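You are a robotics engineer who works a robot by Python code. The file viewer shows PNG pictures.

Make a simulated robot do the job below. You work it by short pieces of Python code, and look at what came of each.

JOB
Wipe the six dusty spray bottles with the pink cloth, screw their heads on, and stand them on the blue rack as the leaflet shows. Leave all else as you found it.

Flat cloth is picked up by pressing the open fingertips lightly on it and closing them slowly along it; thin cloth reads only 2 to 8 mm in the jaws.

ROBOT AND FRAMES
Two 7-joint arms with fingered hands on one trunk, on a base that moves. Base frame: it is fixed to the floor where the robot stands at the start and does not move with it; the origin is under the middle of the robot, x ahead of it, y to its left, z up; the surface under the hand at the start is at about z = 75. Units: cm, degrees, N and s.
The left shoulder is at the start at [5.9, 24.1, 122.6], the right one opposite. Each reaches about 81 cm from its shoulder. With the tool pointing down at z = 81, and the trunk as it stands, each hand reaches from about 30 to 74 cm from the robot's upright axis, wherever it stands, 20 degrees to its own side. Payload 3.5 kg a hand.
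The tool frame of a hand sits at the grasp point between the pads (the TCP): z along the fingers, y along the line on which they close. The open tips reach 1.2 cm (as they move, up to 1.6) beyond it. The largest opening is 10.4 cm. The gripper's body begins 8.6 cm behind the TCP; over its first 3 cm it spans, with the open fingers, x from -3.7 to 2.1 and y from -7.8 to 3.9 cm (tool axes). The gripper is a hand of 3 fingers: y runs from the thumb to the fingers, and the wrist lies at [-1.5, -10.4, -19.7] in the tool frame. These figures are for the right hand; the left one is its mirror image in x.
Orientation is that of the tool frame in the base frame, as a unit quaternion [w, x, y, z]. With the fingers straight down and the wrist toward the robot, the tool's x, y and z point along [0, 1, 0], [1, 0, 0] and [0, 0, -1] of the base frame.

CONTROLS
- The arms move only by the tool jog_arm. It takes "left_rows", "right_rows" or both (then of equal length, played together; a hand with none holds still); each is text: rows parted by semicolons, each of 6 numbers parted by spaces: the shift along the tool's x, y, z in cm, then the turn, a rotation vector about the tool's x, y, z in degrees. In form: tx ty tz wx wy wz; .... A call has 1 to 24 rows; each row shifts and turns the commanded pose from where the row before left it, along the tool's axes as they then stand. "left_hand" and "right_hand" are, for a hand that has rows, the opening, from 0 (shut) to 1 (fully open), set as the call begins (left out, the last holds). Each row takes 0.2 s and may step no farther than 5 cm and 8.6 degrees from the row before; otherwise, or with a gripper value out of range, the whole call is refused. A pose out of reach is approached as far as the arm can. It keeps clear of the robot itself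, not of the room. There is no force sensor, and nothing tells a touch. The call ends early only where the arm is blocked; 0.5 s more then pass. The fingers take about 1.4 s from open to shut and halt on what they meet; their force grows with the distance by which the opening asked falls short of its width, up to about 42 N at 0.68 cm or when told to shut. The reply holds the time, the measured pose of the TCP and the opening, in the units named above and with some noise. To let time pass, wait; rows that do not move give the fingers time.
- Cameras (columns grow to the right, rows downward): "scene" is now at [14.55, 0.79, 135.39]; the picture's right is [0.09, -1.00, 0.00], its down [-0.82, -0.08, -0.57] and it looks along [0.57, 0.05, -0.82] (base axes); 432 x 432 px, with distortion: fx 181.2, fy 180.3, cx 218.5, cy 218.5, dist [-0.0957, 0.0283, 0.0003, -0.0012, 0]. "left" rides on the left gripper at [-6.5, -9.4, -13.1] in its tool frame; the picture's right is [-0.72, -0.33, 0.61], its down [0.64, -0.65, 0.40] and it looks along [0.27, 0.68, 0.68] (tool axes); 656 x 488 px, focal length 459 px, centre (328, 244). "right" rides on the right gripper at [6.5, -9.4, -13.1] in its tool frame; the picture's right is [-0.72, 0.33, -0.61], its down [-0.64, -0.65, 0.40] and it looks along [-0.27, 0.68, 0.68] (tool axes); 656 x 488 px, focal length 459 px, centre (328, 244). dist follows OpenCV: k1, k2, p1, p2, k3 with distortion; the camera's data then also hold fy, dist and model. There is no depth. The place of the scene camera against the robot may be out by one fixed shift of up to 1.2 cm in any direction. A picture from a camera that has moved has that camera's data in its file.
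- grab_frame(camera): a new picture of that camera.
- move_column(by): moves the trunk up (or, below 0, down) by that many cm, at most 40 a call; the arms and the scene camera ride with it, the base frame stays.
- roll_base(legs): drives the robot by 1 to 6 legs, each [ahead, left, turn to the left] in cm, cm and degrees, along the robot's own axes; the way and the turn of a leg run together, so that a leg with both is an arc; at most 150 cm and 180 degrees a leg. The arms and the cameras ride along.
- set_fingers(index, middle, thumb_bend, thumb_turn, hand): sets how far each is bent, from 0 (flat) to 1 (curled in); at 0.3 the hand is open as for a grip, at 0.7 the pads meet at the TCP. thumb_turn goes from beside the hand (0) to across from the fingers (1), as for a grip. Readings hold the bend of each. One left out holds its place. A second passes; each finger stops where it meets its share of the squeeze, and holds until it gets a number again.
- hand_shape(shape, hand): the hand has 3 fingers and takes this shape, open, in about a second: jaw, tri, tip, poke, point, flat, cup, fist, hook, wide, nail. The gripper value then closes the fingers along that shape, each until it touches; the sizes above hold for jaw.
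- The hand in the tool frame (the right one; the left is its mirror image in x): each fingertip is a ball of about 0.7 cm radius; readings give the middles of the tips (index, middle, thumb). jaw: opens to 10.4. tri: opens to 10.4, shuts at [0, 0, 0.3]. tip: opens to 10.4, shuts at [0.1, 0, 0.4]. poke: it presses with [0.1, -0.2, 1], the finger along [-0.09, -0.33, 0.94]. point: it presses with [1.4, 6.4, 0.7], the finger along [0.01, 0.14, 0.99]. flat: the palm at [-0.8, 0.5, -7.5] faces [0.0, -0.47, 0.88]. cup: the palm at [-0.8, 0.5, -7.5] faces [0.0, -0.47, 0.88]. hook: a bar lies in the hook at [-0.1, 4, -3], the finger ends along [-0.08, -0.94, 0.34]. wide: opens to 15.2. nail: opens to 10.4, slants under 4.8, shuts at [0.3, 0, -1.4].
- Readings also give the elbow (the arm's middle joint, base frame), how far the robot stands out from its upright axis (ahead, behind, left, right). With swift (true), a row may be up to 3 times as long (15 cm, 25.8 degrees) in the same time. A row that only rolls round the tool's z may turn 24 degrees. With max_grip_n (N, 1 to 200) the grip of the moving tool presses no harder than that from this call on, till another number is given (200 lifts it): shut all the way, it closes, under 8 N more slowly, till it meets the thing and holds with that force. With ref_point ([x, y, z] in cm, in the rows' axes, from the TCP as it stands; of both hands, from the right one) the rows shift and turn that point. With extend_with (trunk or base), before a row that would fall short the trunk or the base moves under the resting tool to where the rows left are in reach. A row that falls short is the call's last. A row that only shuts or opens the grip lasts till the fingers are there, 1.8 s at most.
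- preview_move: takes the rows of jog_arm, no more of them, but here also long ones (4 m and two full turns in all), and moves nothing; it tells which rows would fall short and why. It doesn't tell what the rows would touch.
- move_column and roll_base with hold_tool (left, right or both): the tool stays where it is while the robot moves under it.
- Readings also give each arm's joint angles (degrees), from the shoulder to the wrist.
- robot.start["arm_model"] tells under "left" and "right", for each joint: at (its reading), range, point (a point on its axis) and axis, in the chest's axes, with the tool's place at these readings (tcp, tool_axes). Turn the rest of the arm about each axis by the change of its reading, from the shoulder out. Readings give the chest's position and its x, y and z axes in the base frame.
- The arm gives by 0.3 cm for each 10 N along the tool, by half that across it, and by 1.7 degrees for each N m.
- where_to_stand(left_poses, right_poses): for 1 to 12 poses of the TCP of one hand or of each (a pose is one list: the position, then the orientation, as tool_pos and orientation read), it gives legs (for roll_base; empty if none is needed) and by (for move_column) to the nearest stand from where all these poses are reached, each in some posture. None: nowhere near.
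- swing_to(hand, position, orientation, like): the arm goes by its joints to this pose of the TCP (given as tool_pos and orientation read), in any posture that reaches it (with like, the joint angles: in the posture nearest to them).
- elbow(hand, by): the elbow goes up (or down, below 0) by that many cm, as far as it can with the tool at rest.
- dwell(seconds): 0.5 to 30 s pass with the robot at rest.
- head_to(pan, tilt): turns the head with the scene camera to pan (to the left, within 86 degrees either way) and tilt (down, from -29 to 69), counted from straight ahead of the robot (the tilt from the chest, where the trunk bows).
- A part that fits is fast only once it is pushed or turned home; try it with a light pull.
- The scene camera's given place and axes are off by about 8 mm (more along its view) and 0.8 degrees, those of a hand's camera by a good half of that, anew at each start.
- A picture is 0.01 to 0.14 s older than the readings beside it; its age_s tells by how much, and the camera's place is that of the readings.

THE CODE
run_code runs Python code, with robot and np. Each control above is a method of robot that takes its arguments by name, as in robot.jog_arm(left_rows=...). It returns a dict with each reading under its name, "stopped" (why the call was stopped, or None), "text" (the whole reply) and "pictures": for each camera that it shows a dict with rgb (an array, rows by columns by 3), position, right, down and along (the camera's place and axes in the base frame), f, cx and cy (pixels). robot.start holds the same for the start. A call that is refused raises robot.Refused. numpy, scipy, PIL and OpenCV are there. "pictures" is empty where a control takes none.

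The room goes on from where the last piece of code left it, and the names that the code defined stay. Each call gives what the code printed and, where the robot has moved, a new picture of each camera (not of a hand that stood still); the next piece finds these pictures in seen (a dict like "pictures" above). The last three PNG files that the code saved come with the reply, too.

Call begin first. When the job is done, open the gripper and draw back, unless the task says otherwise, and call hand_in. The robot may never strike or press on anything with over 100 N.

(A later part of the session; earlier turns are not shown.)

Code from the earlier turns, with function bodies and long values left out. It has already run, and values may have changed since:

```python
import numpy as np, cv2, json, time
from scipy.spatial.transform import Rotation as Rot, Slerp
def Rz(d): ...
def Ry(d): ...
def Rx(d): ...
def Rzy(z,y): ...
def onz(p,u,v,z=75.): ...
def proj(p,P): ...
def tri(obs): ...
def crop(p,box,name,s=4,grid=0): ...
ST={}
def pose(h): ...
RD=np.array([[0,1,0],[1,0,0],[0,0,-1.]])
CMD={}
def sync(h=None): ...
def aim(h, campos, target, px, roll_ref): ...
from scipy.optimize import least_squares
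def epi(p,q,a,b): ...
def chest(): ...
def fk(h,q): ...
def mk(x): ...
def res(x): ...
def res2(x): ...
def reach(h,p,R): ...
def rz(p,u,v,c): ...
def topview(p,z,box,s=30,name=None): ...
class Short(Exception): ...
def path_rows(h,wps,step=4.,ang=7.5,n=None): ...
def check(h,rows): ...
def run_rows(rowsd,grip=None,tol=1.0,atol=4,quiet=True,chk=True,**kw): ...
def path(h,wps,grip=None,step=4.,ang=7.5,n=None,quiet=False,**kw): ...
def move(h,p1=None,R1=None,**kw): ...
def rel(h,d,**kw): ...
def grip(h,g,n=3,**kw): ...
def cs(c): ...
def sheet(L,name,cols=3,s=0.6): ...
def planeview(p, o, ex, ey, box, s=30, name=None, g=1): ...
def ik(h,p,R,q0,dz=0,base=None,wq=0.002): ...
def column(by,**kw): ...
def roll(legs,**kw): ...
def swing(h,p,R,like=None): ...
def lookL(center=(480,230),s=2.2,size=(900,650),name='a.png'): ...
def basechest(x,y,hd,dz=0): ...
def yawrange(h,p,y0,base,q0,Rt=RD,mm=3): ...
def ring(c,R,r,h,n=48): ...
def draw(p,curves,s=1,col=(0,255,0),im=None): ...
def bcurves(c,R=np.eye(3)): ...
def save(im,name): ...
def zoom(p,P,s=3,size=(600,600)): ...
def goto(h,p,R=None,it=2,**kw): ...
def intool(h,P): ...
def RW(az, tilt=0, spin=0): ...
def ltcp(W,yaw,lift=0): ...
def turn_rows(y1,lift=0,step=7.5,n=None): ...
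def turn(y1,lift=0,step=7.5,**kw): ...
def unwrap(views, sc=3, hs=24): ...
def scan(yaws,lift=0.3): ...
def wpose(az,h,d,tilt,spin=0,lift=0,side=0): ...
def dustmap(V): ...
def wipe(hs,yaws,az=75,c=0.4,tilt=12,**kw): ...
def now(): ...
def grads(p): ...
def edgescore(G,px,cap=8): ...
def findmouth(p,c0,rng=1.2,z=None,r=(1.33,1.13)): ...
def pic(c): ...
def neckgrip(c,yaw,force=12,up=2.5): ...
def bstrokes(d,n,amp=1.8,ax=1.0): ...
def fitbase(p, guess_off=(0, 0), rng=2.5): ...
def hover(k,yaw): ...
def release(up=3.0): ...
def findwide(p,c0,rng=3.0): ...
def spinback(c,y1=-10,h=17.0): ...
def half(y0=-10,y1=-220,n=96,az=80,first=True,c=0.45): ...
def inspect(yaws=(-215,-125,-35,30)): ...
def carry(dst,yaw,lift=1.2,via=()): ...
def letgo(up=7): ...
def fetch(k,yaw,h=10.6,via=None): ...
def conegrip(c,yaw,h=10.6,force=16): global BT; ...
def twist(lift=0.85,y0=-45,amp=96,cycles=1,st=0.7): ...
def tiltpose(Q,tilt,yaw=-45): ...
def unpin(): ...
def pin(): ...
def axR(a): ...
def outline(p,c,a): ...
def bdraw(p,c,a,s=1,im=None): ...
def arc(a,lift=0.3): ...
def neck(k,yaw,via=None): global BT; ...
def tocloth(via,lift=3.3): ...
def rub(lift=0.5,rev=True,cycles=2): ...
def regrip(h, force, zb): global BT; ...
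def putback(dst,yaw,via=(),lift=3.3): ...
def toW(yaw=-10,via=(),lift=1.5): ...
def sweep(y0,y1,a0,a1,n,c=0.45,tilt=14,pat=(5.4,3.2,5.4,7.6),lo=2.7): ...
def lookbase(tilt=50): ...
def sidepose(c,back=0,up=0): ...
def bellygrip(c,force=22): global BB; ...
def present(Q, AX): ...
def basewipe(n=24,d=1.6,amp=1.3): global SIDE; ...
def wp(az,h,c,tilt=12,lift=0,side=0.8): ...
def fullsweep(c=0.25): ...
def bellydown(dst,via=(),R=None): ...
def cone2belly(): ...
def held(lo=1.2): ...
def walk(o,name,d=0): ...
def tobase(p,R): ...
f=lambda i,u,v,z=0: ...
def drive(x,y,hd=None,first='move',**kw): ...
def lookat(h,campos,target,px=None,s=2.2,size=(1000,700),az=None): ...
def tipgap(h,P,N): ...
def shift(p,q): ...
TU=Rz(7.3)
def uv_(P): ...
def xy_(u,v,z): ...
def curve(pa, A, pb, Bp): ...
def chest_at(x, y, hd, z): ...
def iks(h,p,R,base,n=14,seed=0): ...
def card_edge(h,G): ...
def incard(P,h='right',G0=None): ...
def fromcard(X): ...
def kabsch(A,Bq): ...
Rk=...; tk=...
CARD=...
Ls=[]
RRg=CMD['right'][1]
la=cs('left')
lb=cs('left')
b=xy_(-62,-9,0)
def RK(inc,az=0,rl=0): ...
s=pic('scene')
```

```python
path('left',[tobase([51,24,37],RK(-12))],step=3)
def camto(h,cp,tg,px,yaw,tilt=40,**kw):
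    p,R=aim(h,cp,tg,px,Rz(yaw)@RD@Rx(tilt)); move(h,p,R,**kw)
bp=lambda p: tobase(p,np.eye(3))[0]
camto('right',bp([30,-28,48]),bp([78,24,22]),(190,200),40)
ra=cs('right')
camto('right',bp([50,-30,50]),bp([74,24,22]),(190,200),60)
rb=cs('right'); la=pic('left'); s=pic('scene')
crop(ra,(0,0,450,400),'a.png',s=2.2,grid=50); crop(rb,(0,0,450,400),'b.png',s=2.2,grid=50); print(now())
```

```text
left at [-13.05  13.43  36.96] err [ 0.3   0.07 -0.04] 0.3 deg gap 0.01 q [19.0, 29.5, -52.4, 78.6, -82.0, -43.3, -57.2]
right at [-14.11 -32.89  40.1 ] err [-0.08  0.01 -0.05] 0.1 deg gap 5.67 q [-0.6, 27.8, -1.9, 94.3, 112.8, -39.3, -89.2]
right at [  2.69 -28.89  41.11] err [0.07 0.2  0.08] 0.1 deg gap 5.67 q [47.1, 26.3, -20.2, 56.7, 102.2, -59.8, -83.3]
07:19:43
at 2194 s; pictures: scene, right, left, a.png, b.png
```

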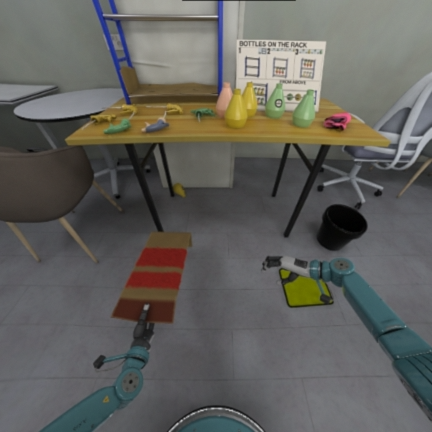

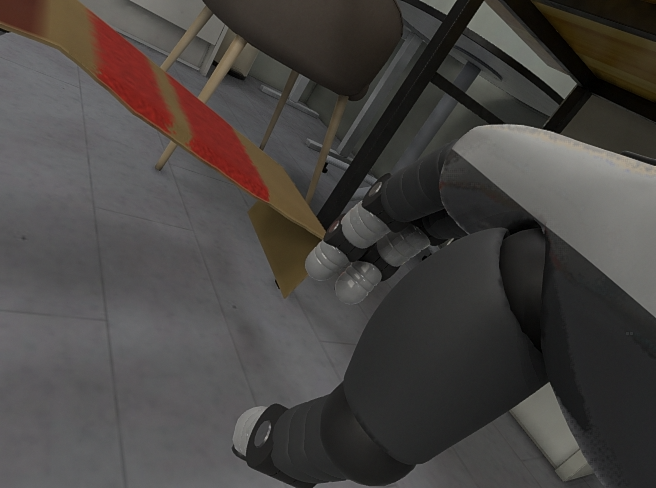

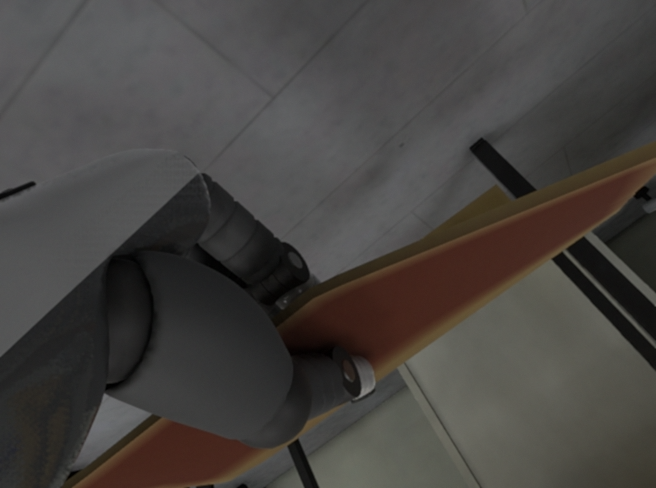

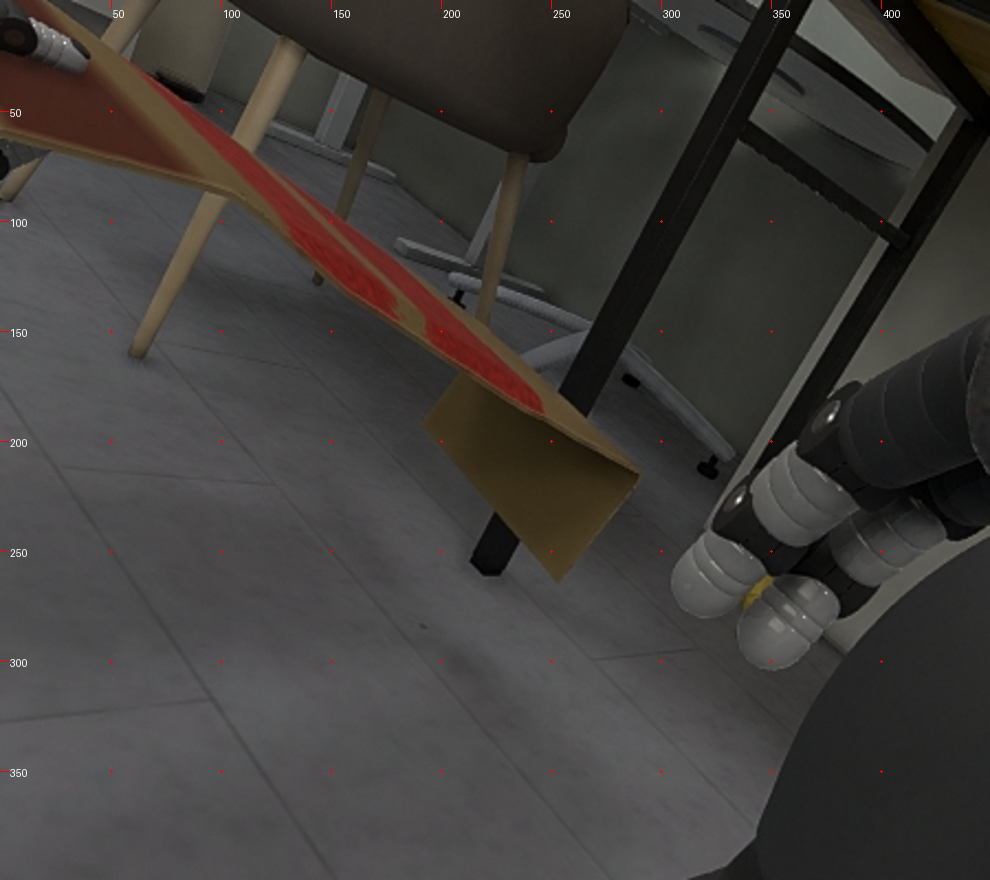

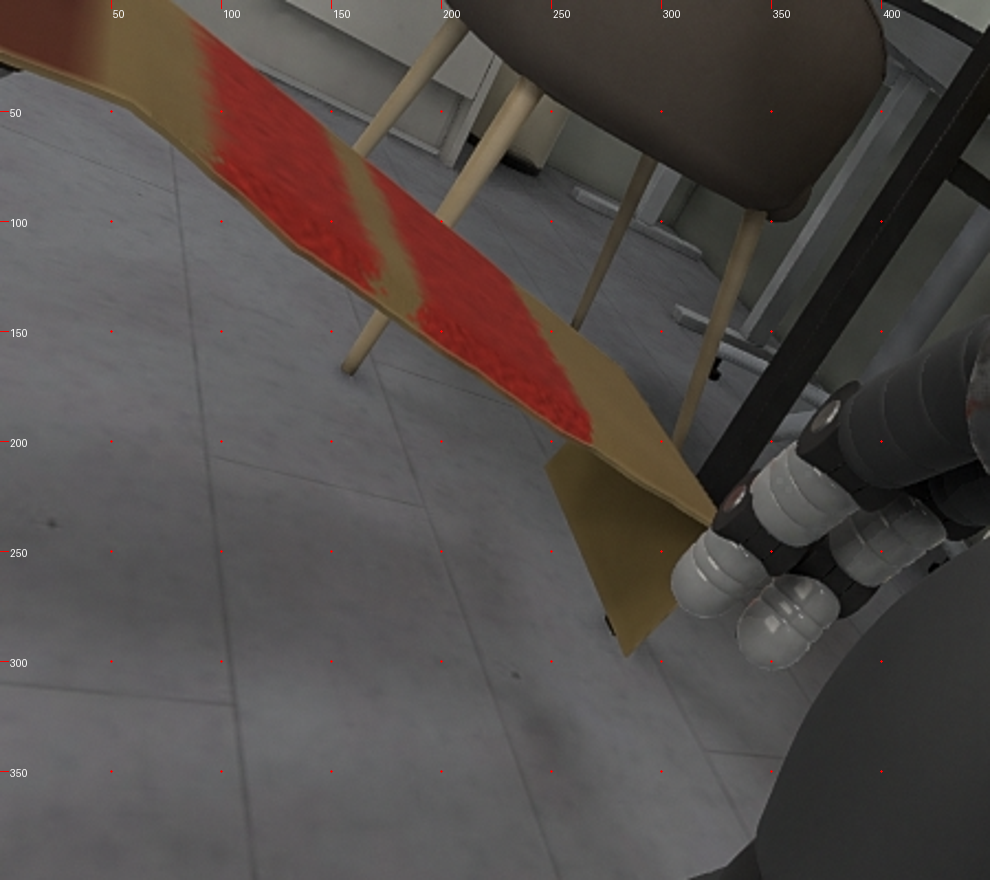

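```python
KP=dict(FTf=(80,39.15,119.9),FTr=(100.6,39.15,119.6),Bf=(80,38.7,109.3),Br=(100.7,38.7,109.3),kink=(79.6,-0.2,109.3),crest=(91.9,-8.45,112.0),RF=(79.8,-8.5,112.1),RC=(100.1,-8.36,109.7))
def fitcard(obs,R0,t0,h=None,grip_pt=None):
    c0=np.array([90,20,110.])
    def T(x):
        R=Rot.from_rotvec(x[3:]).as_matrix()@R0; return R,R0@c0+t0+x[:3]-R@c0
    def res(x):
        R,t=T(x); r=[proj(p,R@np.array(KP[k])+t)-np.array(uv) for p,k,uv in obs]
        if h: r.append((R@np.array(grip_pt)+t-pose(h)[0])*1.0)
        return np.concatenate(r)
    o=least_squares(res,np.zeros(6),loss='soft_l1'); print('res',res(o.x).round(1)); return T(o.x)
p,R=pose('left'); c,s_=np.cos(np.radians(28)),np.sin(np.radians(28))
R0_=R@Rzy([0,c,-s_],[0,s_,c]).T; t0_=p-R0_@[89,-3.4,110.2]
Rk,tk=fitcard([(ra,'FTf',(253,263)),(ra,'FTr',(191,193)),(ra,'Bf',(290,214)),(ra,'kink',(106,86)),(rb,'FTf',(284,297)),(rb,'FTr',(247,211)),(rb,'Br',(282,166)),(rb,'kink',(60,47)),(la,'FTr',(497,184)),(la,'crest',(310,293))],R0_,t0_)
def setcard(Rk,tk,h='left'):
    global CG
    p,R=pose(h); CG=(R.T@Rk,R.T@(tk-p),h)
def cardpose(T=None):
    p,R=T or pose(CG[2]); return R@CG[0],p+R@CG[1]
def cardinfo(T=None):
    R,t=cardpose(T)
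    print({k:uv_(R@np.array(KP[k])+t).round(1).tolist() for k in ('FTf','FTr','Bf','Br')},'axis',uv_(R[:,1]),'alpha %.1f'%np.degrees(np.arcsin(-R[2,1])))
setcard(Rk,tk); cardinfo(); print(CG, Rk.T@(p-tk), uv_(p))
```

```text
res [ 3.4 -0.2  1.8  4.   4.2 -0.4 -0.3 -0.7 -0.9 -4.8 -2.3  0.8  0.8  2.7 -1.   1.7  2.7 -3.4  0.1  0.2]
{'FTf': [27.2, 6.3, 16.7], 'FTr': [27.0, 26.9, 17.3], 'Bf': [29.6, 6.3, 27.1], 'Br': [29.3, 27.0, 27.3]} axis [ 0.96  0.01 -0.27] alpha 15.5
(array([[-1.  , -0.01, -0.01],
       [-0.01,  0.46,  0.89],
       [-0.01,  0.89, -0.46]]), array([ 90.34, -95.26,  54.96]), 'left') [ 89.34  -3.15 110.74] [-11.24  14.99  36.97]
at 2194 s; pictures: none, as the robot has not moved
```

```python
camto('right',bp([30,-30,46]),bp([90,34,8]),(170,230),40)
b=xy_(-20,-12,0); drive(b[0],b[1],7.3)
r1=cs('right'); print(uv_(ST['right_elbow']),uv_(ST['left_elbow']),ST['stands out']); cardinfo()
b=xy_(-5,-12,0); drive(b[0],b[1],7.3)
r2=cs('right'); l2=pic('left'); print(uv_(ST['right_elbow']),uv_(ST['left_elbow'])); cardinfo()
def cardlines(): R,t=cardpose(); return [CARD@R.T+t]
crop(r1,(100,100,400,350),'a.png',s=3.5,grid=50); crop(draw(r2,cardlines()),(50,100,350,350),'b.png',s=3.5,grid=50); print(now())
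```

```text
right at [-13.47 -34.98  38.44] err [0.06 0.04 0.01] 0.5 deg gap 5.67 q [1.6, 26.0, 0.7, 86.9, 116.8, -44.2, -95.5]
base [-18.81, -14.43, 7.6] L [28.76 16.05 36.91] R [ 28.32 -32.41  38.44]
[-11.14 -49.18  64.7 ] [-4.39 25.13 63.11] [52.4, 24.0, 44.8, 44.6]
{'FTf': [69.0, 3.6, 16.6], 'FTr': [68.8, 24.2, 17.1], 'Bf': [71.4, 3.6, 27.0], 'Br': [71.1, 24.3, 27.2]} axis [ 0.96  0.02 -0.27] alpha 15.6
base [-3.64, -12.71, 7.5] L [44.29 17.67 36.98] R [ 43.54 -30.74  38.41]
[  4.23 -49.56  64.61] [11.3  24.87 62.91]
{'FTf': [84.1, 2.9, 16.2], 'FTr': [84.1, 23.5, 16.7], 'Bf': [86.6, 2.9, 26.5], 'Br': [86.5, 23.5, 26.8]} axis [ 0.96  0.01 -0.28] alpha 16.1
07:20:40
at 2202 s; pictures: scene, right, left, a.png, b.png
```

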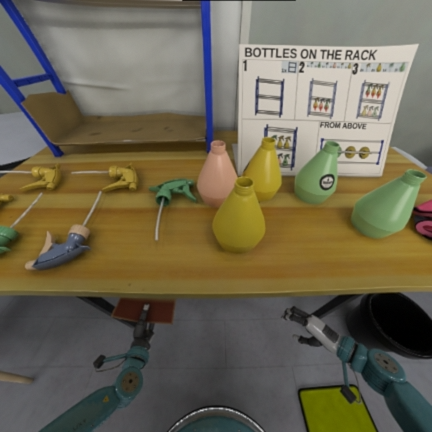

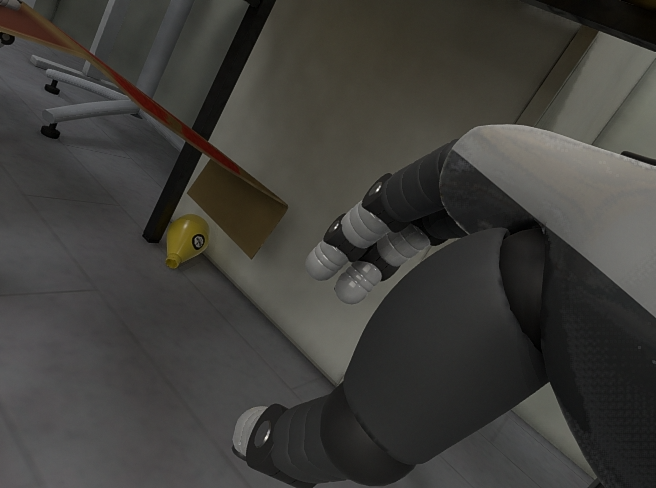

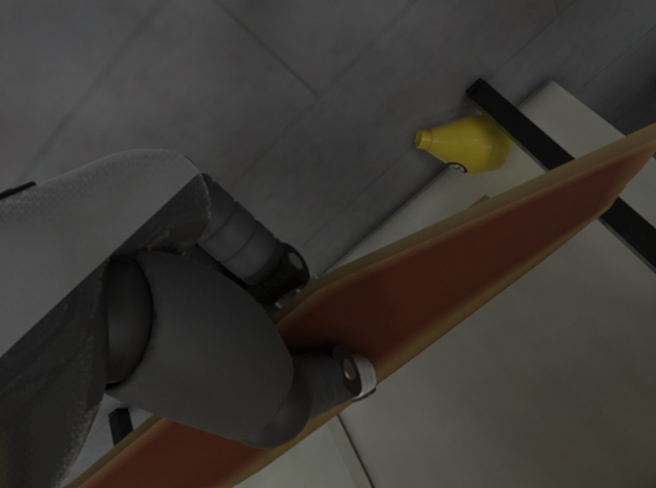

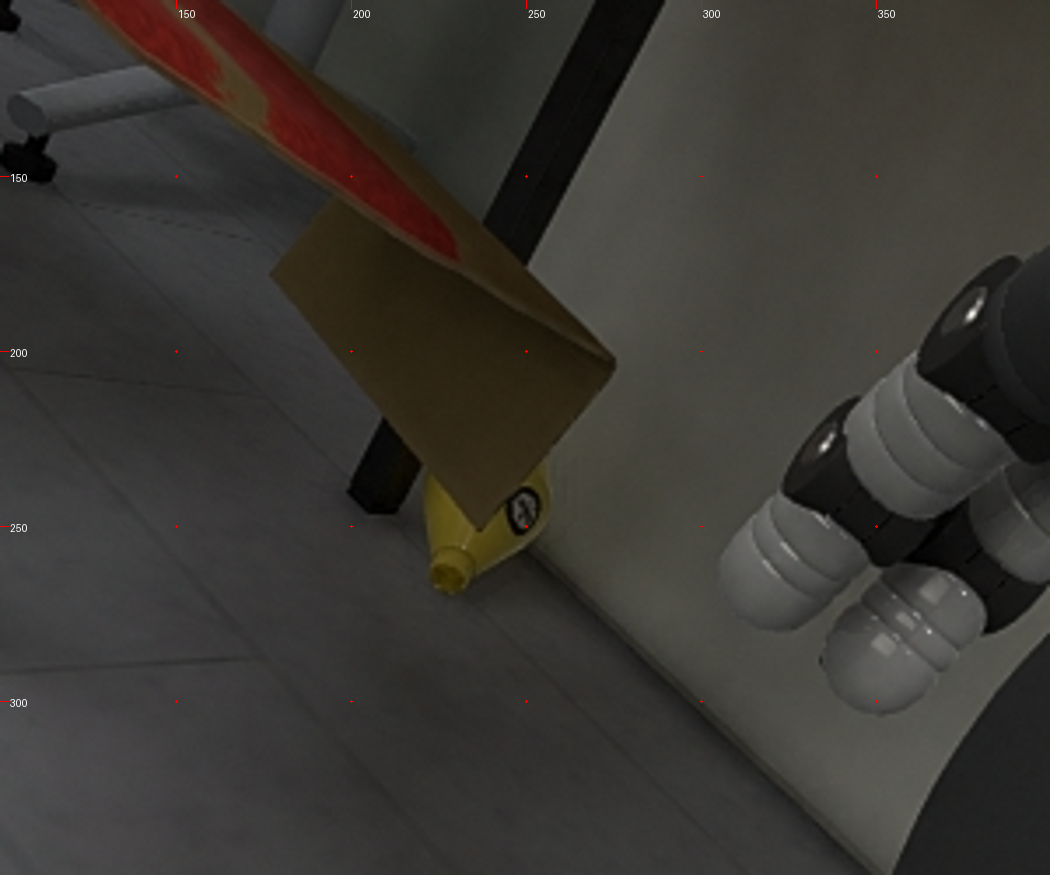

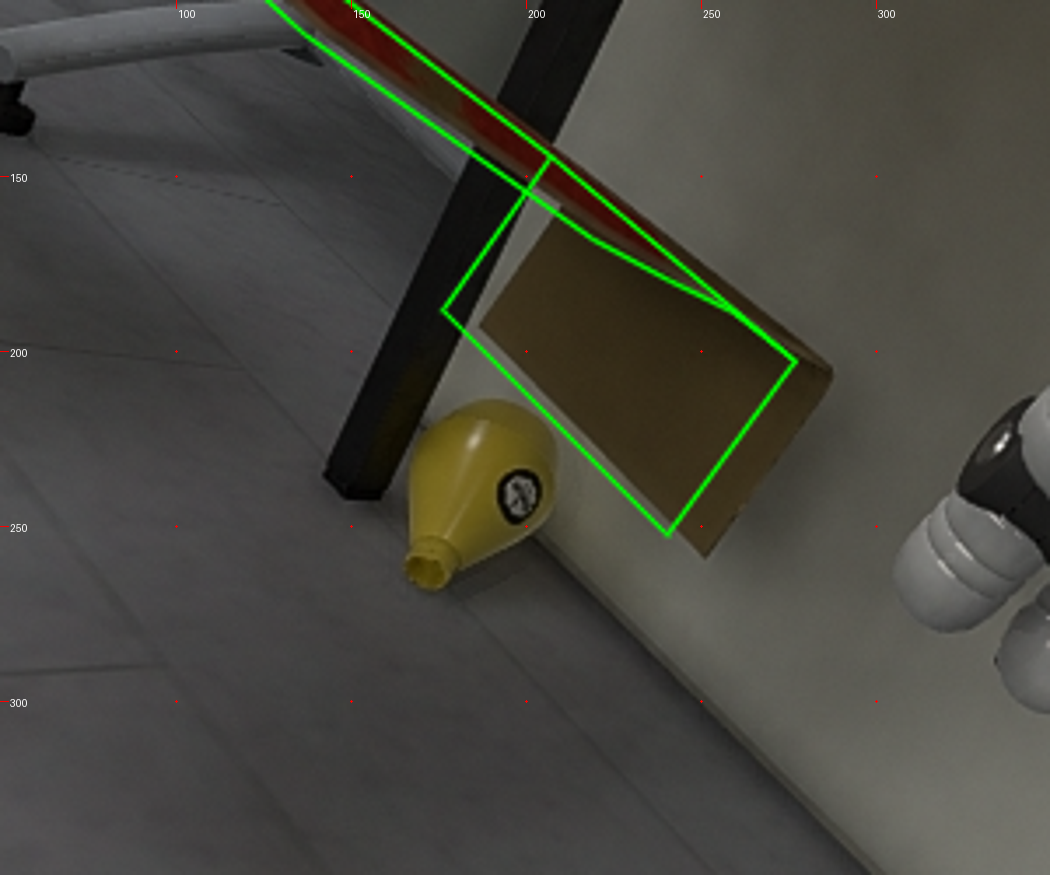

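```python
Rk,tk=fitcard([(r2,'FTf',(251,259)),(r2,'FTr',(187,193)),(r2,'Bf',(287,206)),(l2,'FTr',(487,195)),(l2,'crest',(312,291))],*cardpose(),h='left',grip_pt=(89.3,-3.15,110.7)); setcard(Rk,tk); cardinfo()
for n,o in dict(mouth=[(r2,172,263),(l2,418,140),(r1,228,263)],belly=[(r2,188,234),(l2,484,143)]).items():
    X,e=tri(o); print(n,uv_(X),e)
print('mouth',uv_(onz(r2,172,263,1.3)),uv_(onz(l2,418,140,1.3)),'belly',uv_(onz(r2,188,234,4.3)),uv_(onz(l2,484,143,4.3)))
for p_,uv in [(r2,(142,236)),(r2,(149,242)),(r2,(158,242)),(l2,(466,92)),(l2,(479,79)),(r2,(205,256)),(r2,(298,350)),(l2,(440,179)),(l2,(310,280))]: print(uv,uv_(onz(p_,*uv,0)))
crop((l2['rgb'].astype(float)*2.2).clip(0,255).astype(np.uint8),(380,50,620,250),'a.png',s=4,grid=20)
```

```text
res [-1.  -2.2  0.2  0.3  0.8  0.4 -0.1 -0.1 -0.  -0.   0.5 -0.2  0. ]
{'FTf': [84.4, 0.9, 16.8], 'FTr': [85.2, 21.5, 17.0], 'Bf': [86.8, 0.8, 27.1], 'Br': [87.5, 21.5, 27.0]} axis [ 0.96 -0.03 -0.27] alpha 15.5
mouth [87.77 19.86  2.13] [0.19, 0.09, 0.22]
belly [95.48 26.83  4.96] [0.11, 0.11]
mouth [88.88 20.74  1.3 ] [88.77 19.87  1.3 ] belly [96.37 27.77  4.3 ] [96.82 26.99  4.3 ]
(142, 236) [89.29 32.7   0.  ]
(149, 242) [89.71 30.39  0.  ]
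(158, 242) [92.14 30.58 -0.  ]
(466, 92) [89.67 29.34  0.  ]
(479, 79) [89.44 31.74  0.  ]
(205, 256) [102.09  25.47   0.  ]
(298, 350) [102.26  -7.59   0.  ]
(440, 179) [103.74  18.53   0.  ]
(310, 280) [100.89 -11.35   0.  ]
at 2202 s; pictures: a.png
```

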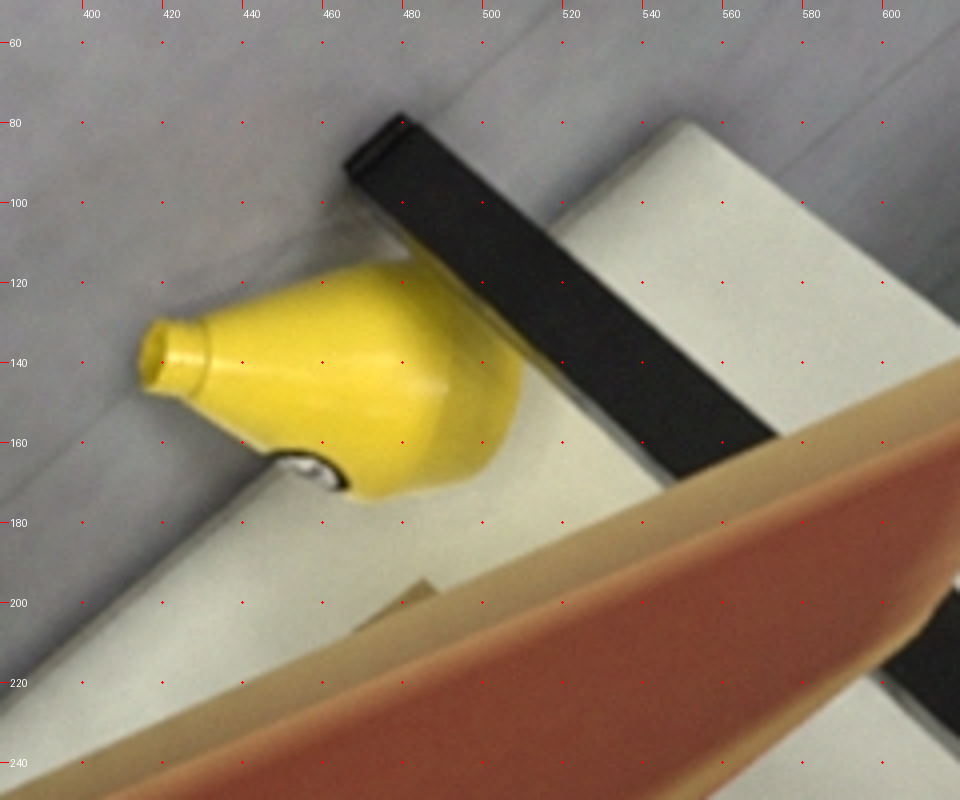

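```python
def buv(): return uv_(ST['robot x, y, heading'][:2]+[0])[:2]
b=xy_(6,-8,0); drive(b[0],b[1],7.4)
print(buv(),uv_(ST['right_elbow']),uv_(ST['left_elbow']))
r3=cs('right'); l3=pic('left'); cardinfo()
br=lambda im,g=2.2:(im.astype(float)*g).clip(0,255).astype(np.uint8)
crop(br(draw(r3,cardlines())),(0,100,330,350),'a.png',s=3.3,grid=20); crop(br(draw(l3,cardlines())),(380,30,656,280),'b.png',s=3.3,grid=20); print(now())
```

```text
base [7.28, -7.39, 7.2] L [54.91 23.11 36.77] R [ 54.15 -25.29  38.6 ]
[ 6.28 -8.26] [ 15.49 -45.54  64.5 ] [22.59 28.92 62.84]
{'FTf': [95.8, 5.0, 16.7], 'FTr': [96.6, 25.6, 16.9], 'Bf': [98.2, 5.0, 27.0], 'Br': [98.9, 25.6, 27.0]} axis [ 0.96 -0.03 -0.27] alpha 15.5
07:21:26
at 2205 s; pictures: scene, right, left, a.png, b.png
```

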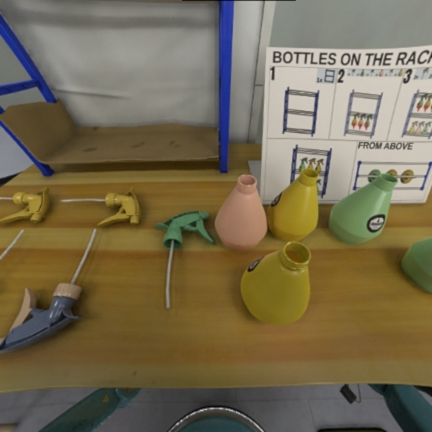

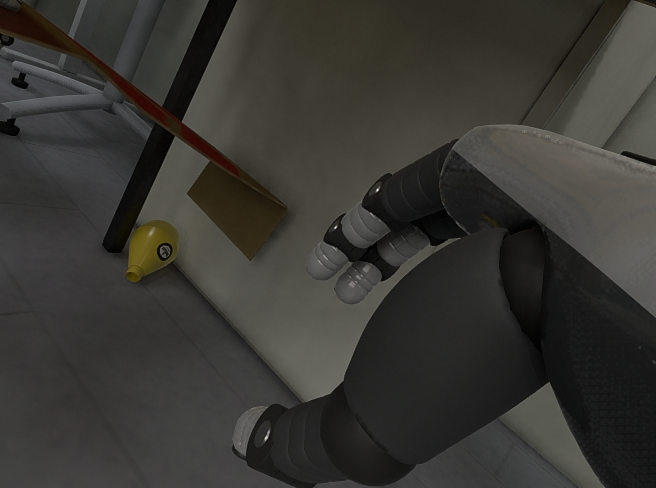

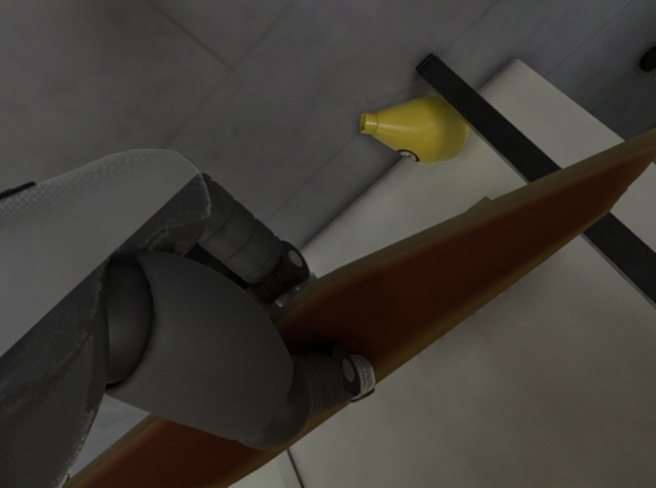

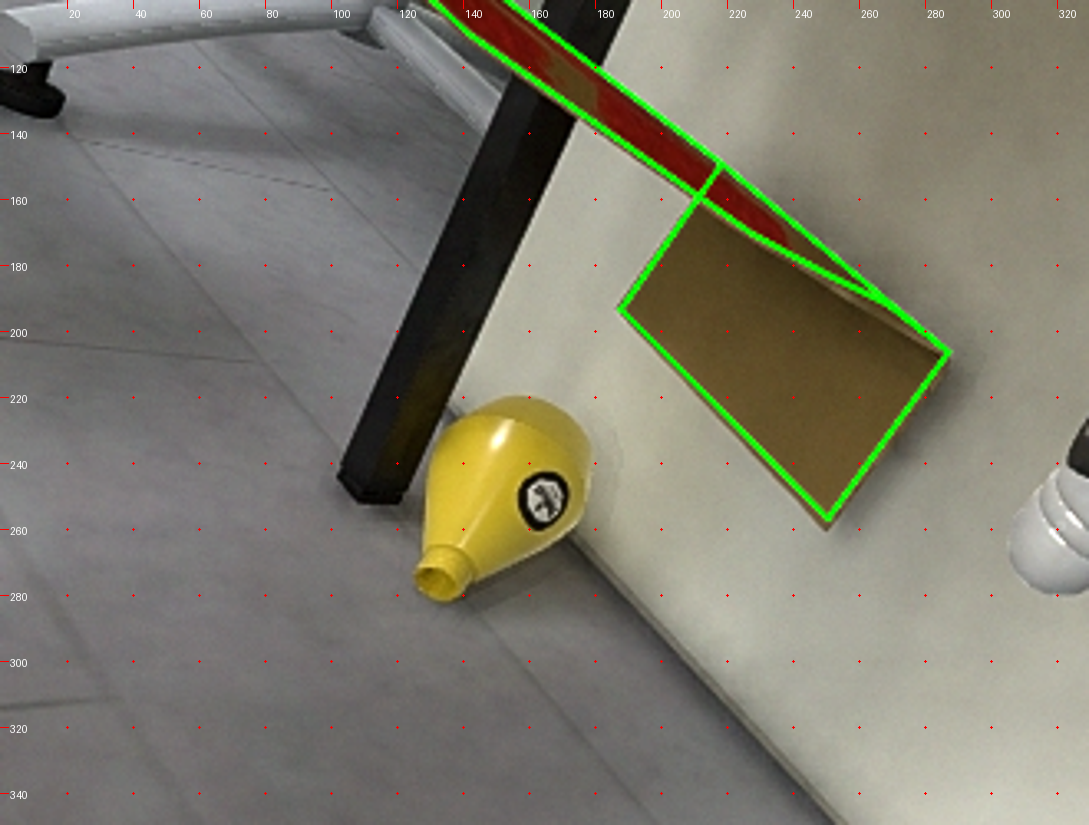

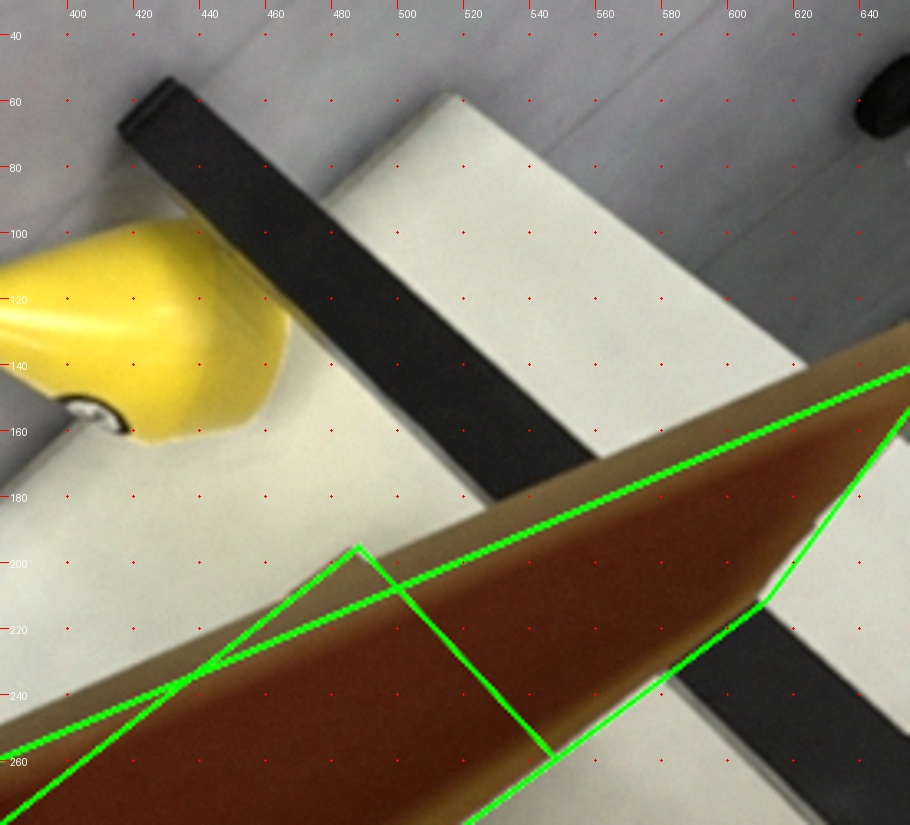

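```python
def cardT(key,P,alpha,yaw=0,roll_=0):
    Rc=TU@Rz(yaw)@Ry(alpha)@Rx(roll_)@np.array([[0,1,0],[1,0,0],[0,0,-1.]])
    t=xy_(*P)-Rc@np.array(KP[key] if isinstance(key,str) else key)
    R=Rc@CG[0].T; return t-R@CG[1],R
T=cardT('FTr',(98.2,28.3,12.5),15,-1); print(uv_(T[0]))
move('left',*T,step=1.5); sync('left'); cardinfo(); print(uv_(ST['left_elbow']))
def look2(n=None):
    r=cs('right'); l=pic('left')
    A=np.array(crop(br(draw(r,cardlines())),(0,120,330,370),None,s=2.2)); Bq=np.array(crop(br(l['rgb']),(326,20,656,270),None,s=2.2))
    sheet([A,Bq],n or 'a.png',cols=2,s=1); return r,l
r4,l4=look2(); print(now())
```

```text
[59.01 17.91 31.99]
left at [56.31 25.09 31.97] err [ 0.06 -0.18 -0.02] 0.2 deg gap 0.01 q [26.5, 23.9, -56.5, 57.9, -91.9, -43.1, -39.7]
{'FTf': [97.8, 7.5, 12.2], 'FTr': [98.2, 28.1, 12.5], 'Bf': [100.1, 7.5, 22.5], 'Br': [100.4, 28.2, 22.5]} axis [ 0.97 -0.02 -0.26] alpha 15.0
[25.88 25.82 61.74]
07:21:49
at 2208 s; pictures: scene, left, a.png
```

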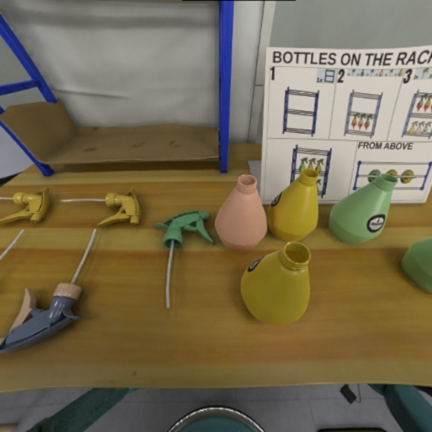

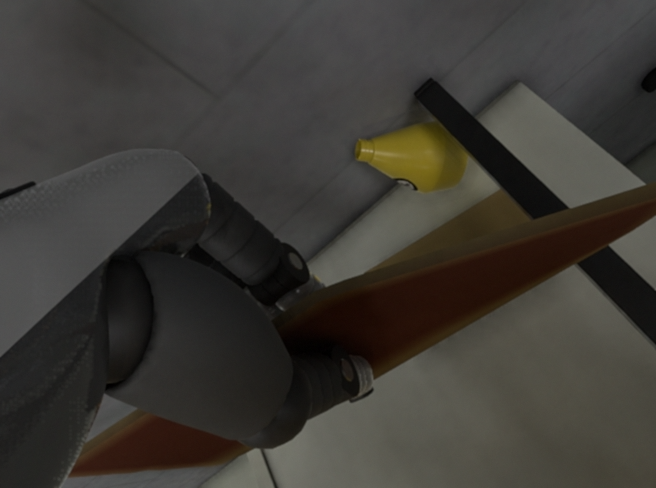

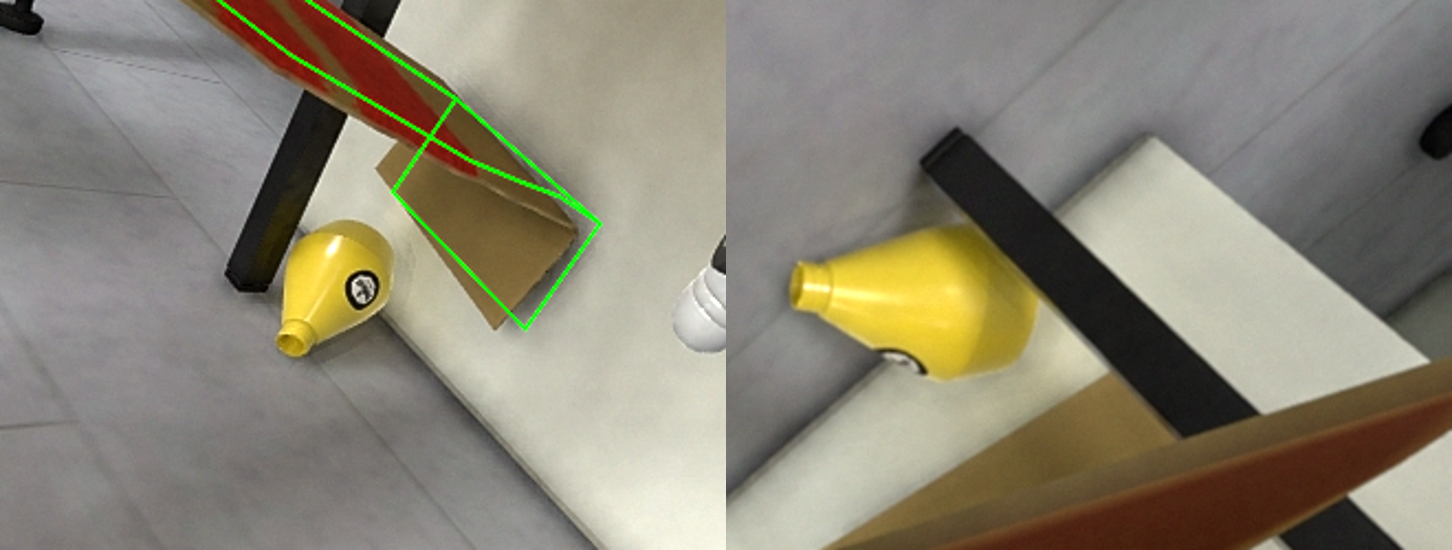

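```python
GP=(89.3,-3.15,110.7)
Rk,tk=fitcard([(r4,'FTf',(226,269)),(r4,'FTr',(171,196)),(r4,'Bf',(262,224)),(r4,'Br',(201,156))],*cardpose(),h='left',grip_pt=GP)
print({k:uv_(Rk@np.array(KP[k])+tk).round(1).tolist() for k in KP},uv_(Rk[:,1]),uv_(Rk[:,0]),ST['left_fingertips'])
sheet([br(draw(x,[CARD@Rk.T+tk])) for x in (r4,l4)],'a.png',cols=2,s=1)
```

```text
res [-0.7 -1.4 -0.5  0.4  0.5 -0.   0.9  0.3 -0.5 -0.9 -2.1]
{'FTf': [97.7, 10.1, 10.7], 'FTr': [97.6, 30.6, 13.4], 'Bf': [99.6, 9.0, 21.0], 'Br': [99.4, 29.5, 23.4], 'kink': [61.7, 7.2, 29.5], 'crest': [52.9, 19.4, 30.1], 'RF': [52.9, 7.4, 28.6], 'RC': [53.4, 27.3, 33.2]} [ 0.98  0.04 -0.22] [-0.01  0.99  0.12] [[-0.57, 0.24, 0.4], [0.98, 0.43, 0.38], [0.09, -1.02, 0.19]]
at 2208 s; pictures: a.png
```

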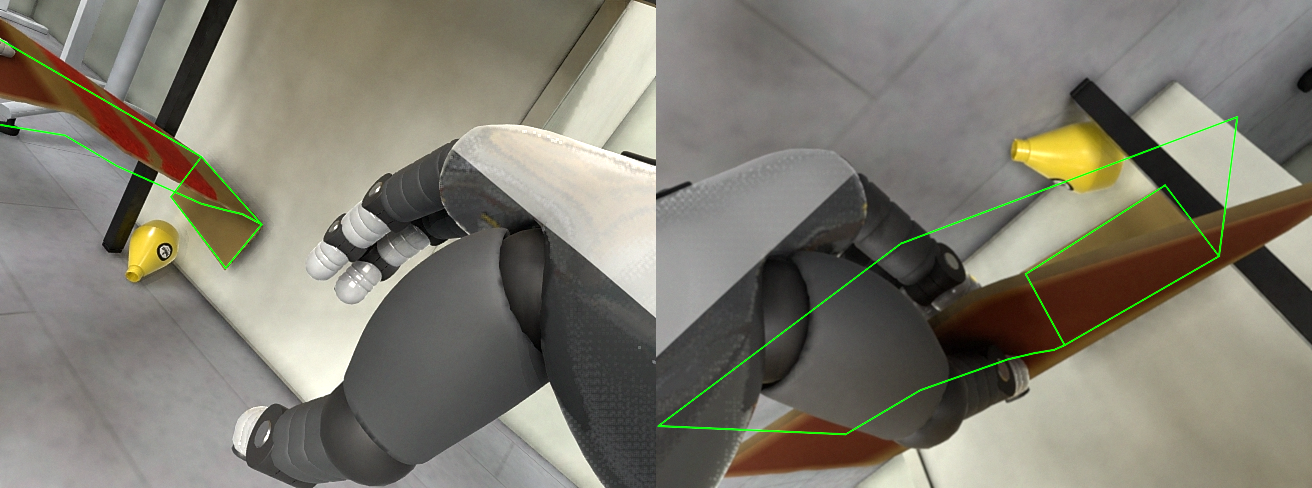

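```python
rel('left',xy_(-0.7,0,0)); r5,l5=look2(); crop(br(r5['rgb']),(120,120,300,300),'b.png',s=5,grid=20); crop(br(l5['rgb']),(260,130,656,340),'c.png',s=3,grid=20)
```

```text
left at [55.57 24.88 32.08] err [-0.04 -0.1   0.12] 0.1 deg gap 0.01 q [25.5, 24.1, -56.5, 58.9, -91.9, -43.7, -40.1]
at 2209 s; pictures: scene, left, a.png, b.png, c.png
```

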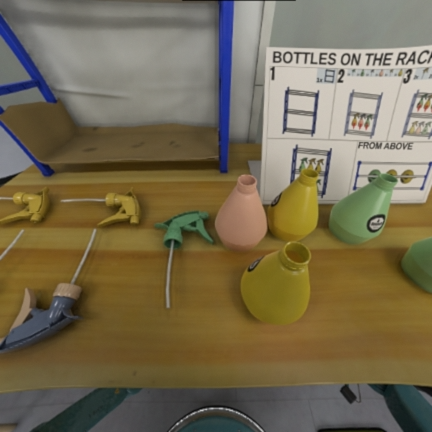

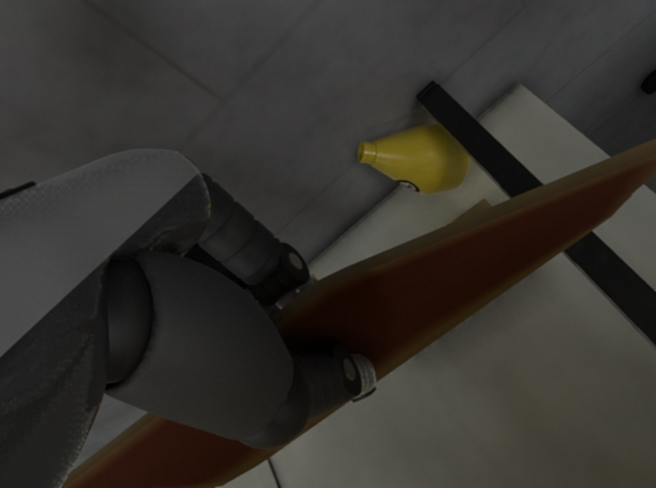

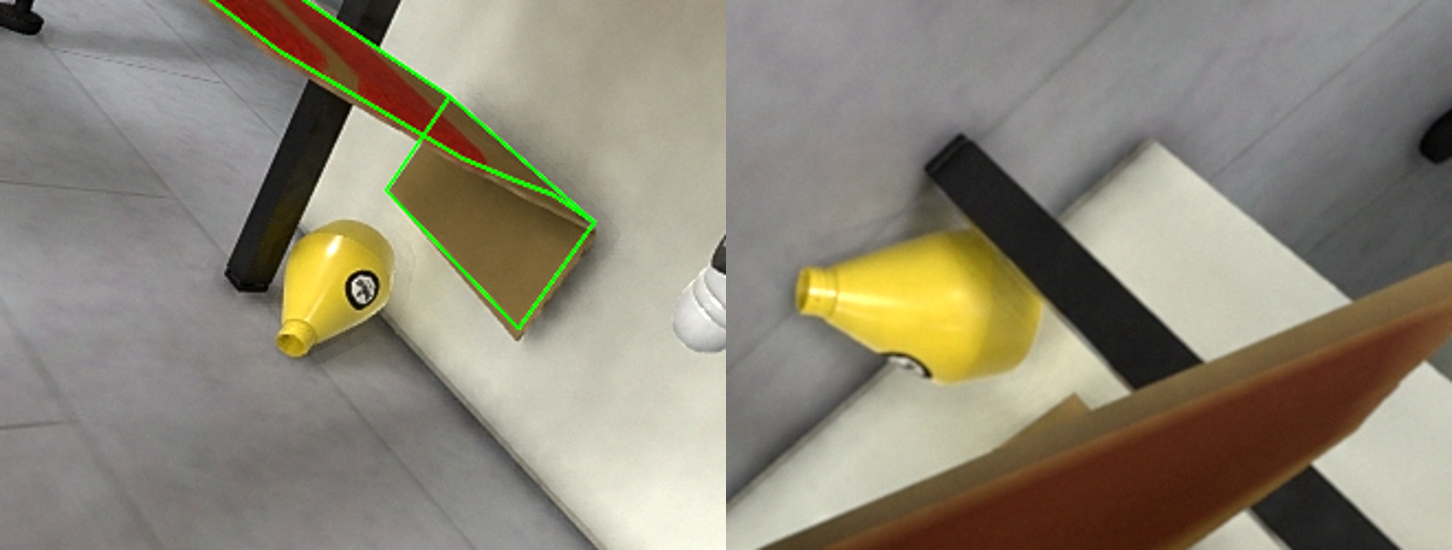

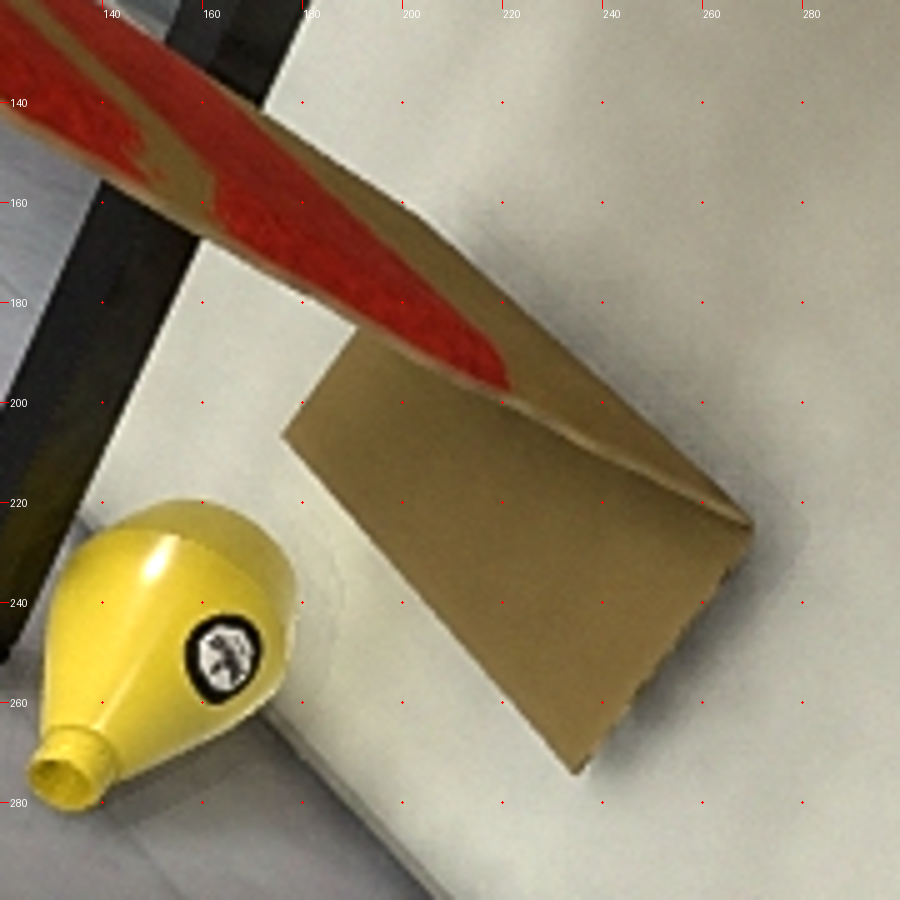

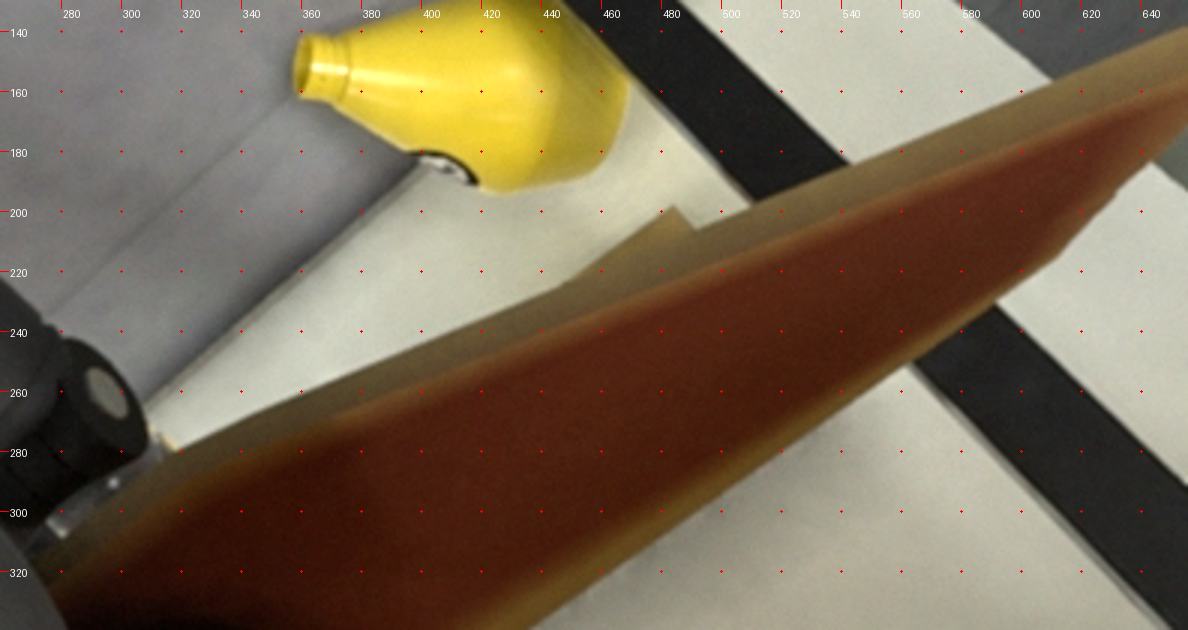

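```python
T=cardT('FTr',(97.5,28.7,10.5),15.3,-1); move('left',*T,step=1.0); 
r6,l6=look2('a.png')
T=cardT('FTr',(97.4,28.7,7.3),16,-1); move('left',*T,step=0.8); cardinfo(); print(uv_(ST['left_elbow']))
r7,l7=look2('b.png'); print(now())
```

```text
left at [55.51 25.66 30.33] err [-0.1   0.07  0.13] 0.2 deg gap 0.01 q [28.3, 21.7, -59.0, 50.2, -95.7, -44.6, -32.7]
left at [55.77 25.7  27.72] err [0.02 0.1  0.25] 0.5 deg gap 0.01 q [33.8, 14.0, -64.4, 30.3, -101.9, -47.3, -18.8]
{'FTf': [97.1, 8.1, 7.6], 'FTr': [97.6, 28.7, 7.9], 'Bf': [99.5, 8.0, 17.9], 'Br': [99.9, 28.7, 17.9]} axis [ 0.96 -0.02 -0.27] alpha 15.5
[29.36 20.84 60.69]
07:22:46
at 2213 s; pictures: scene, left, a.png, b.png
```

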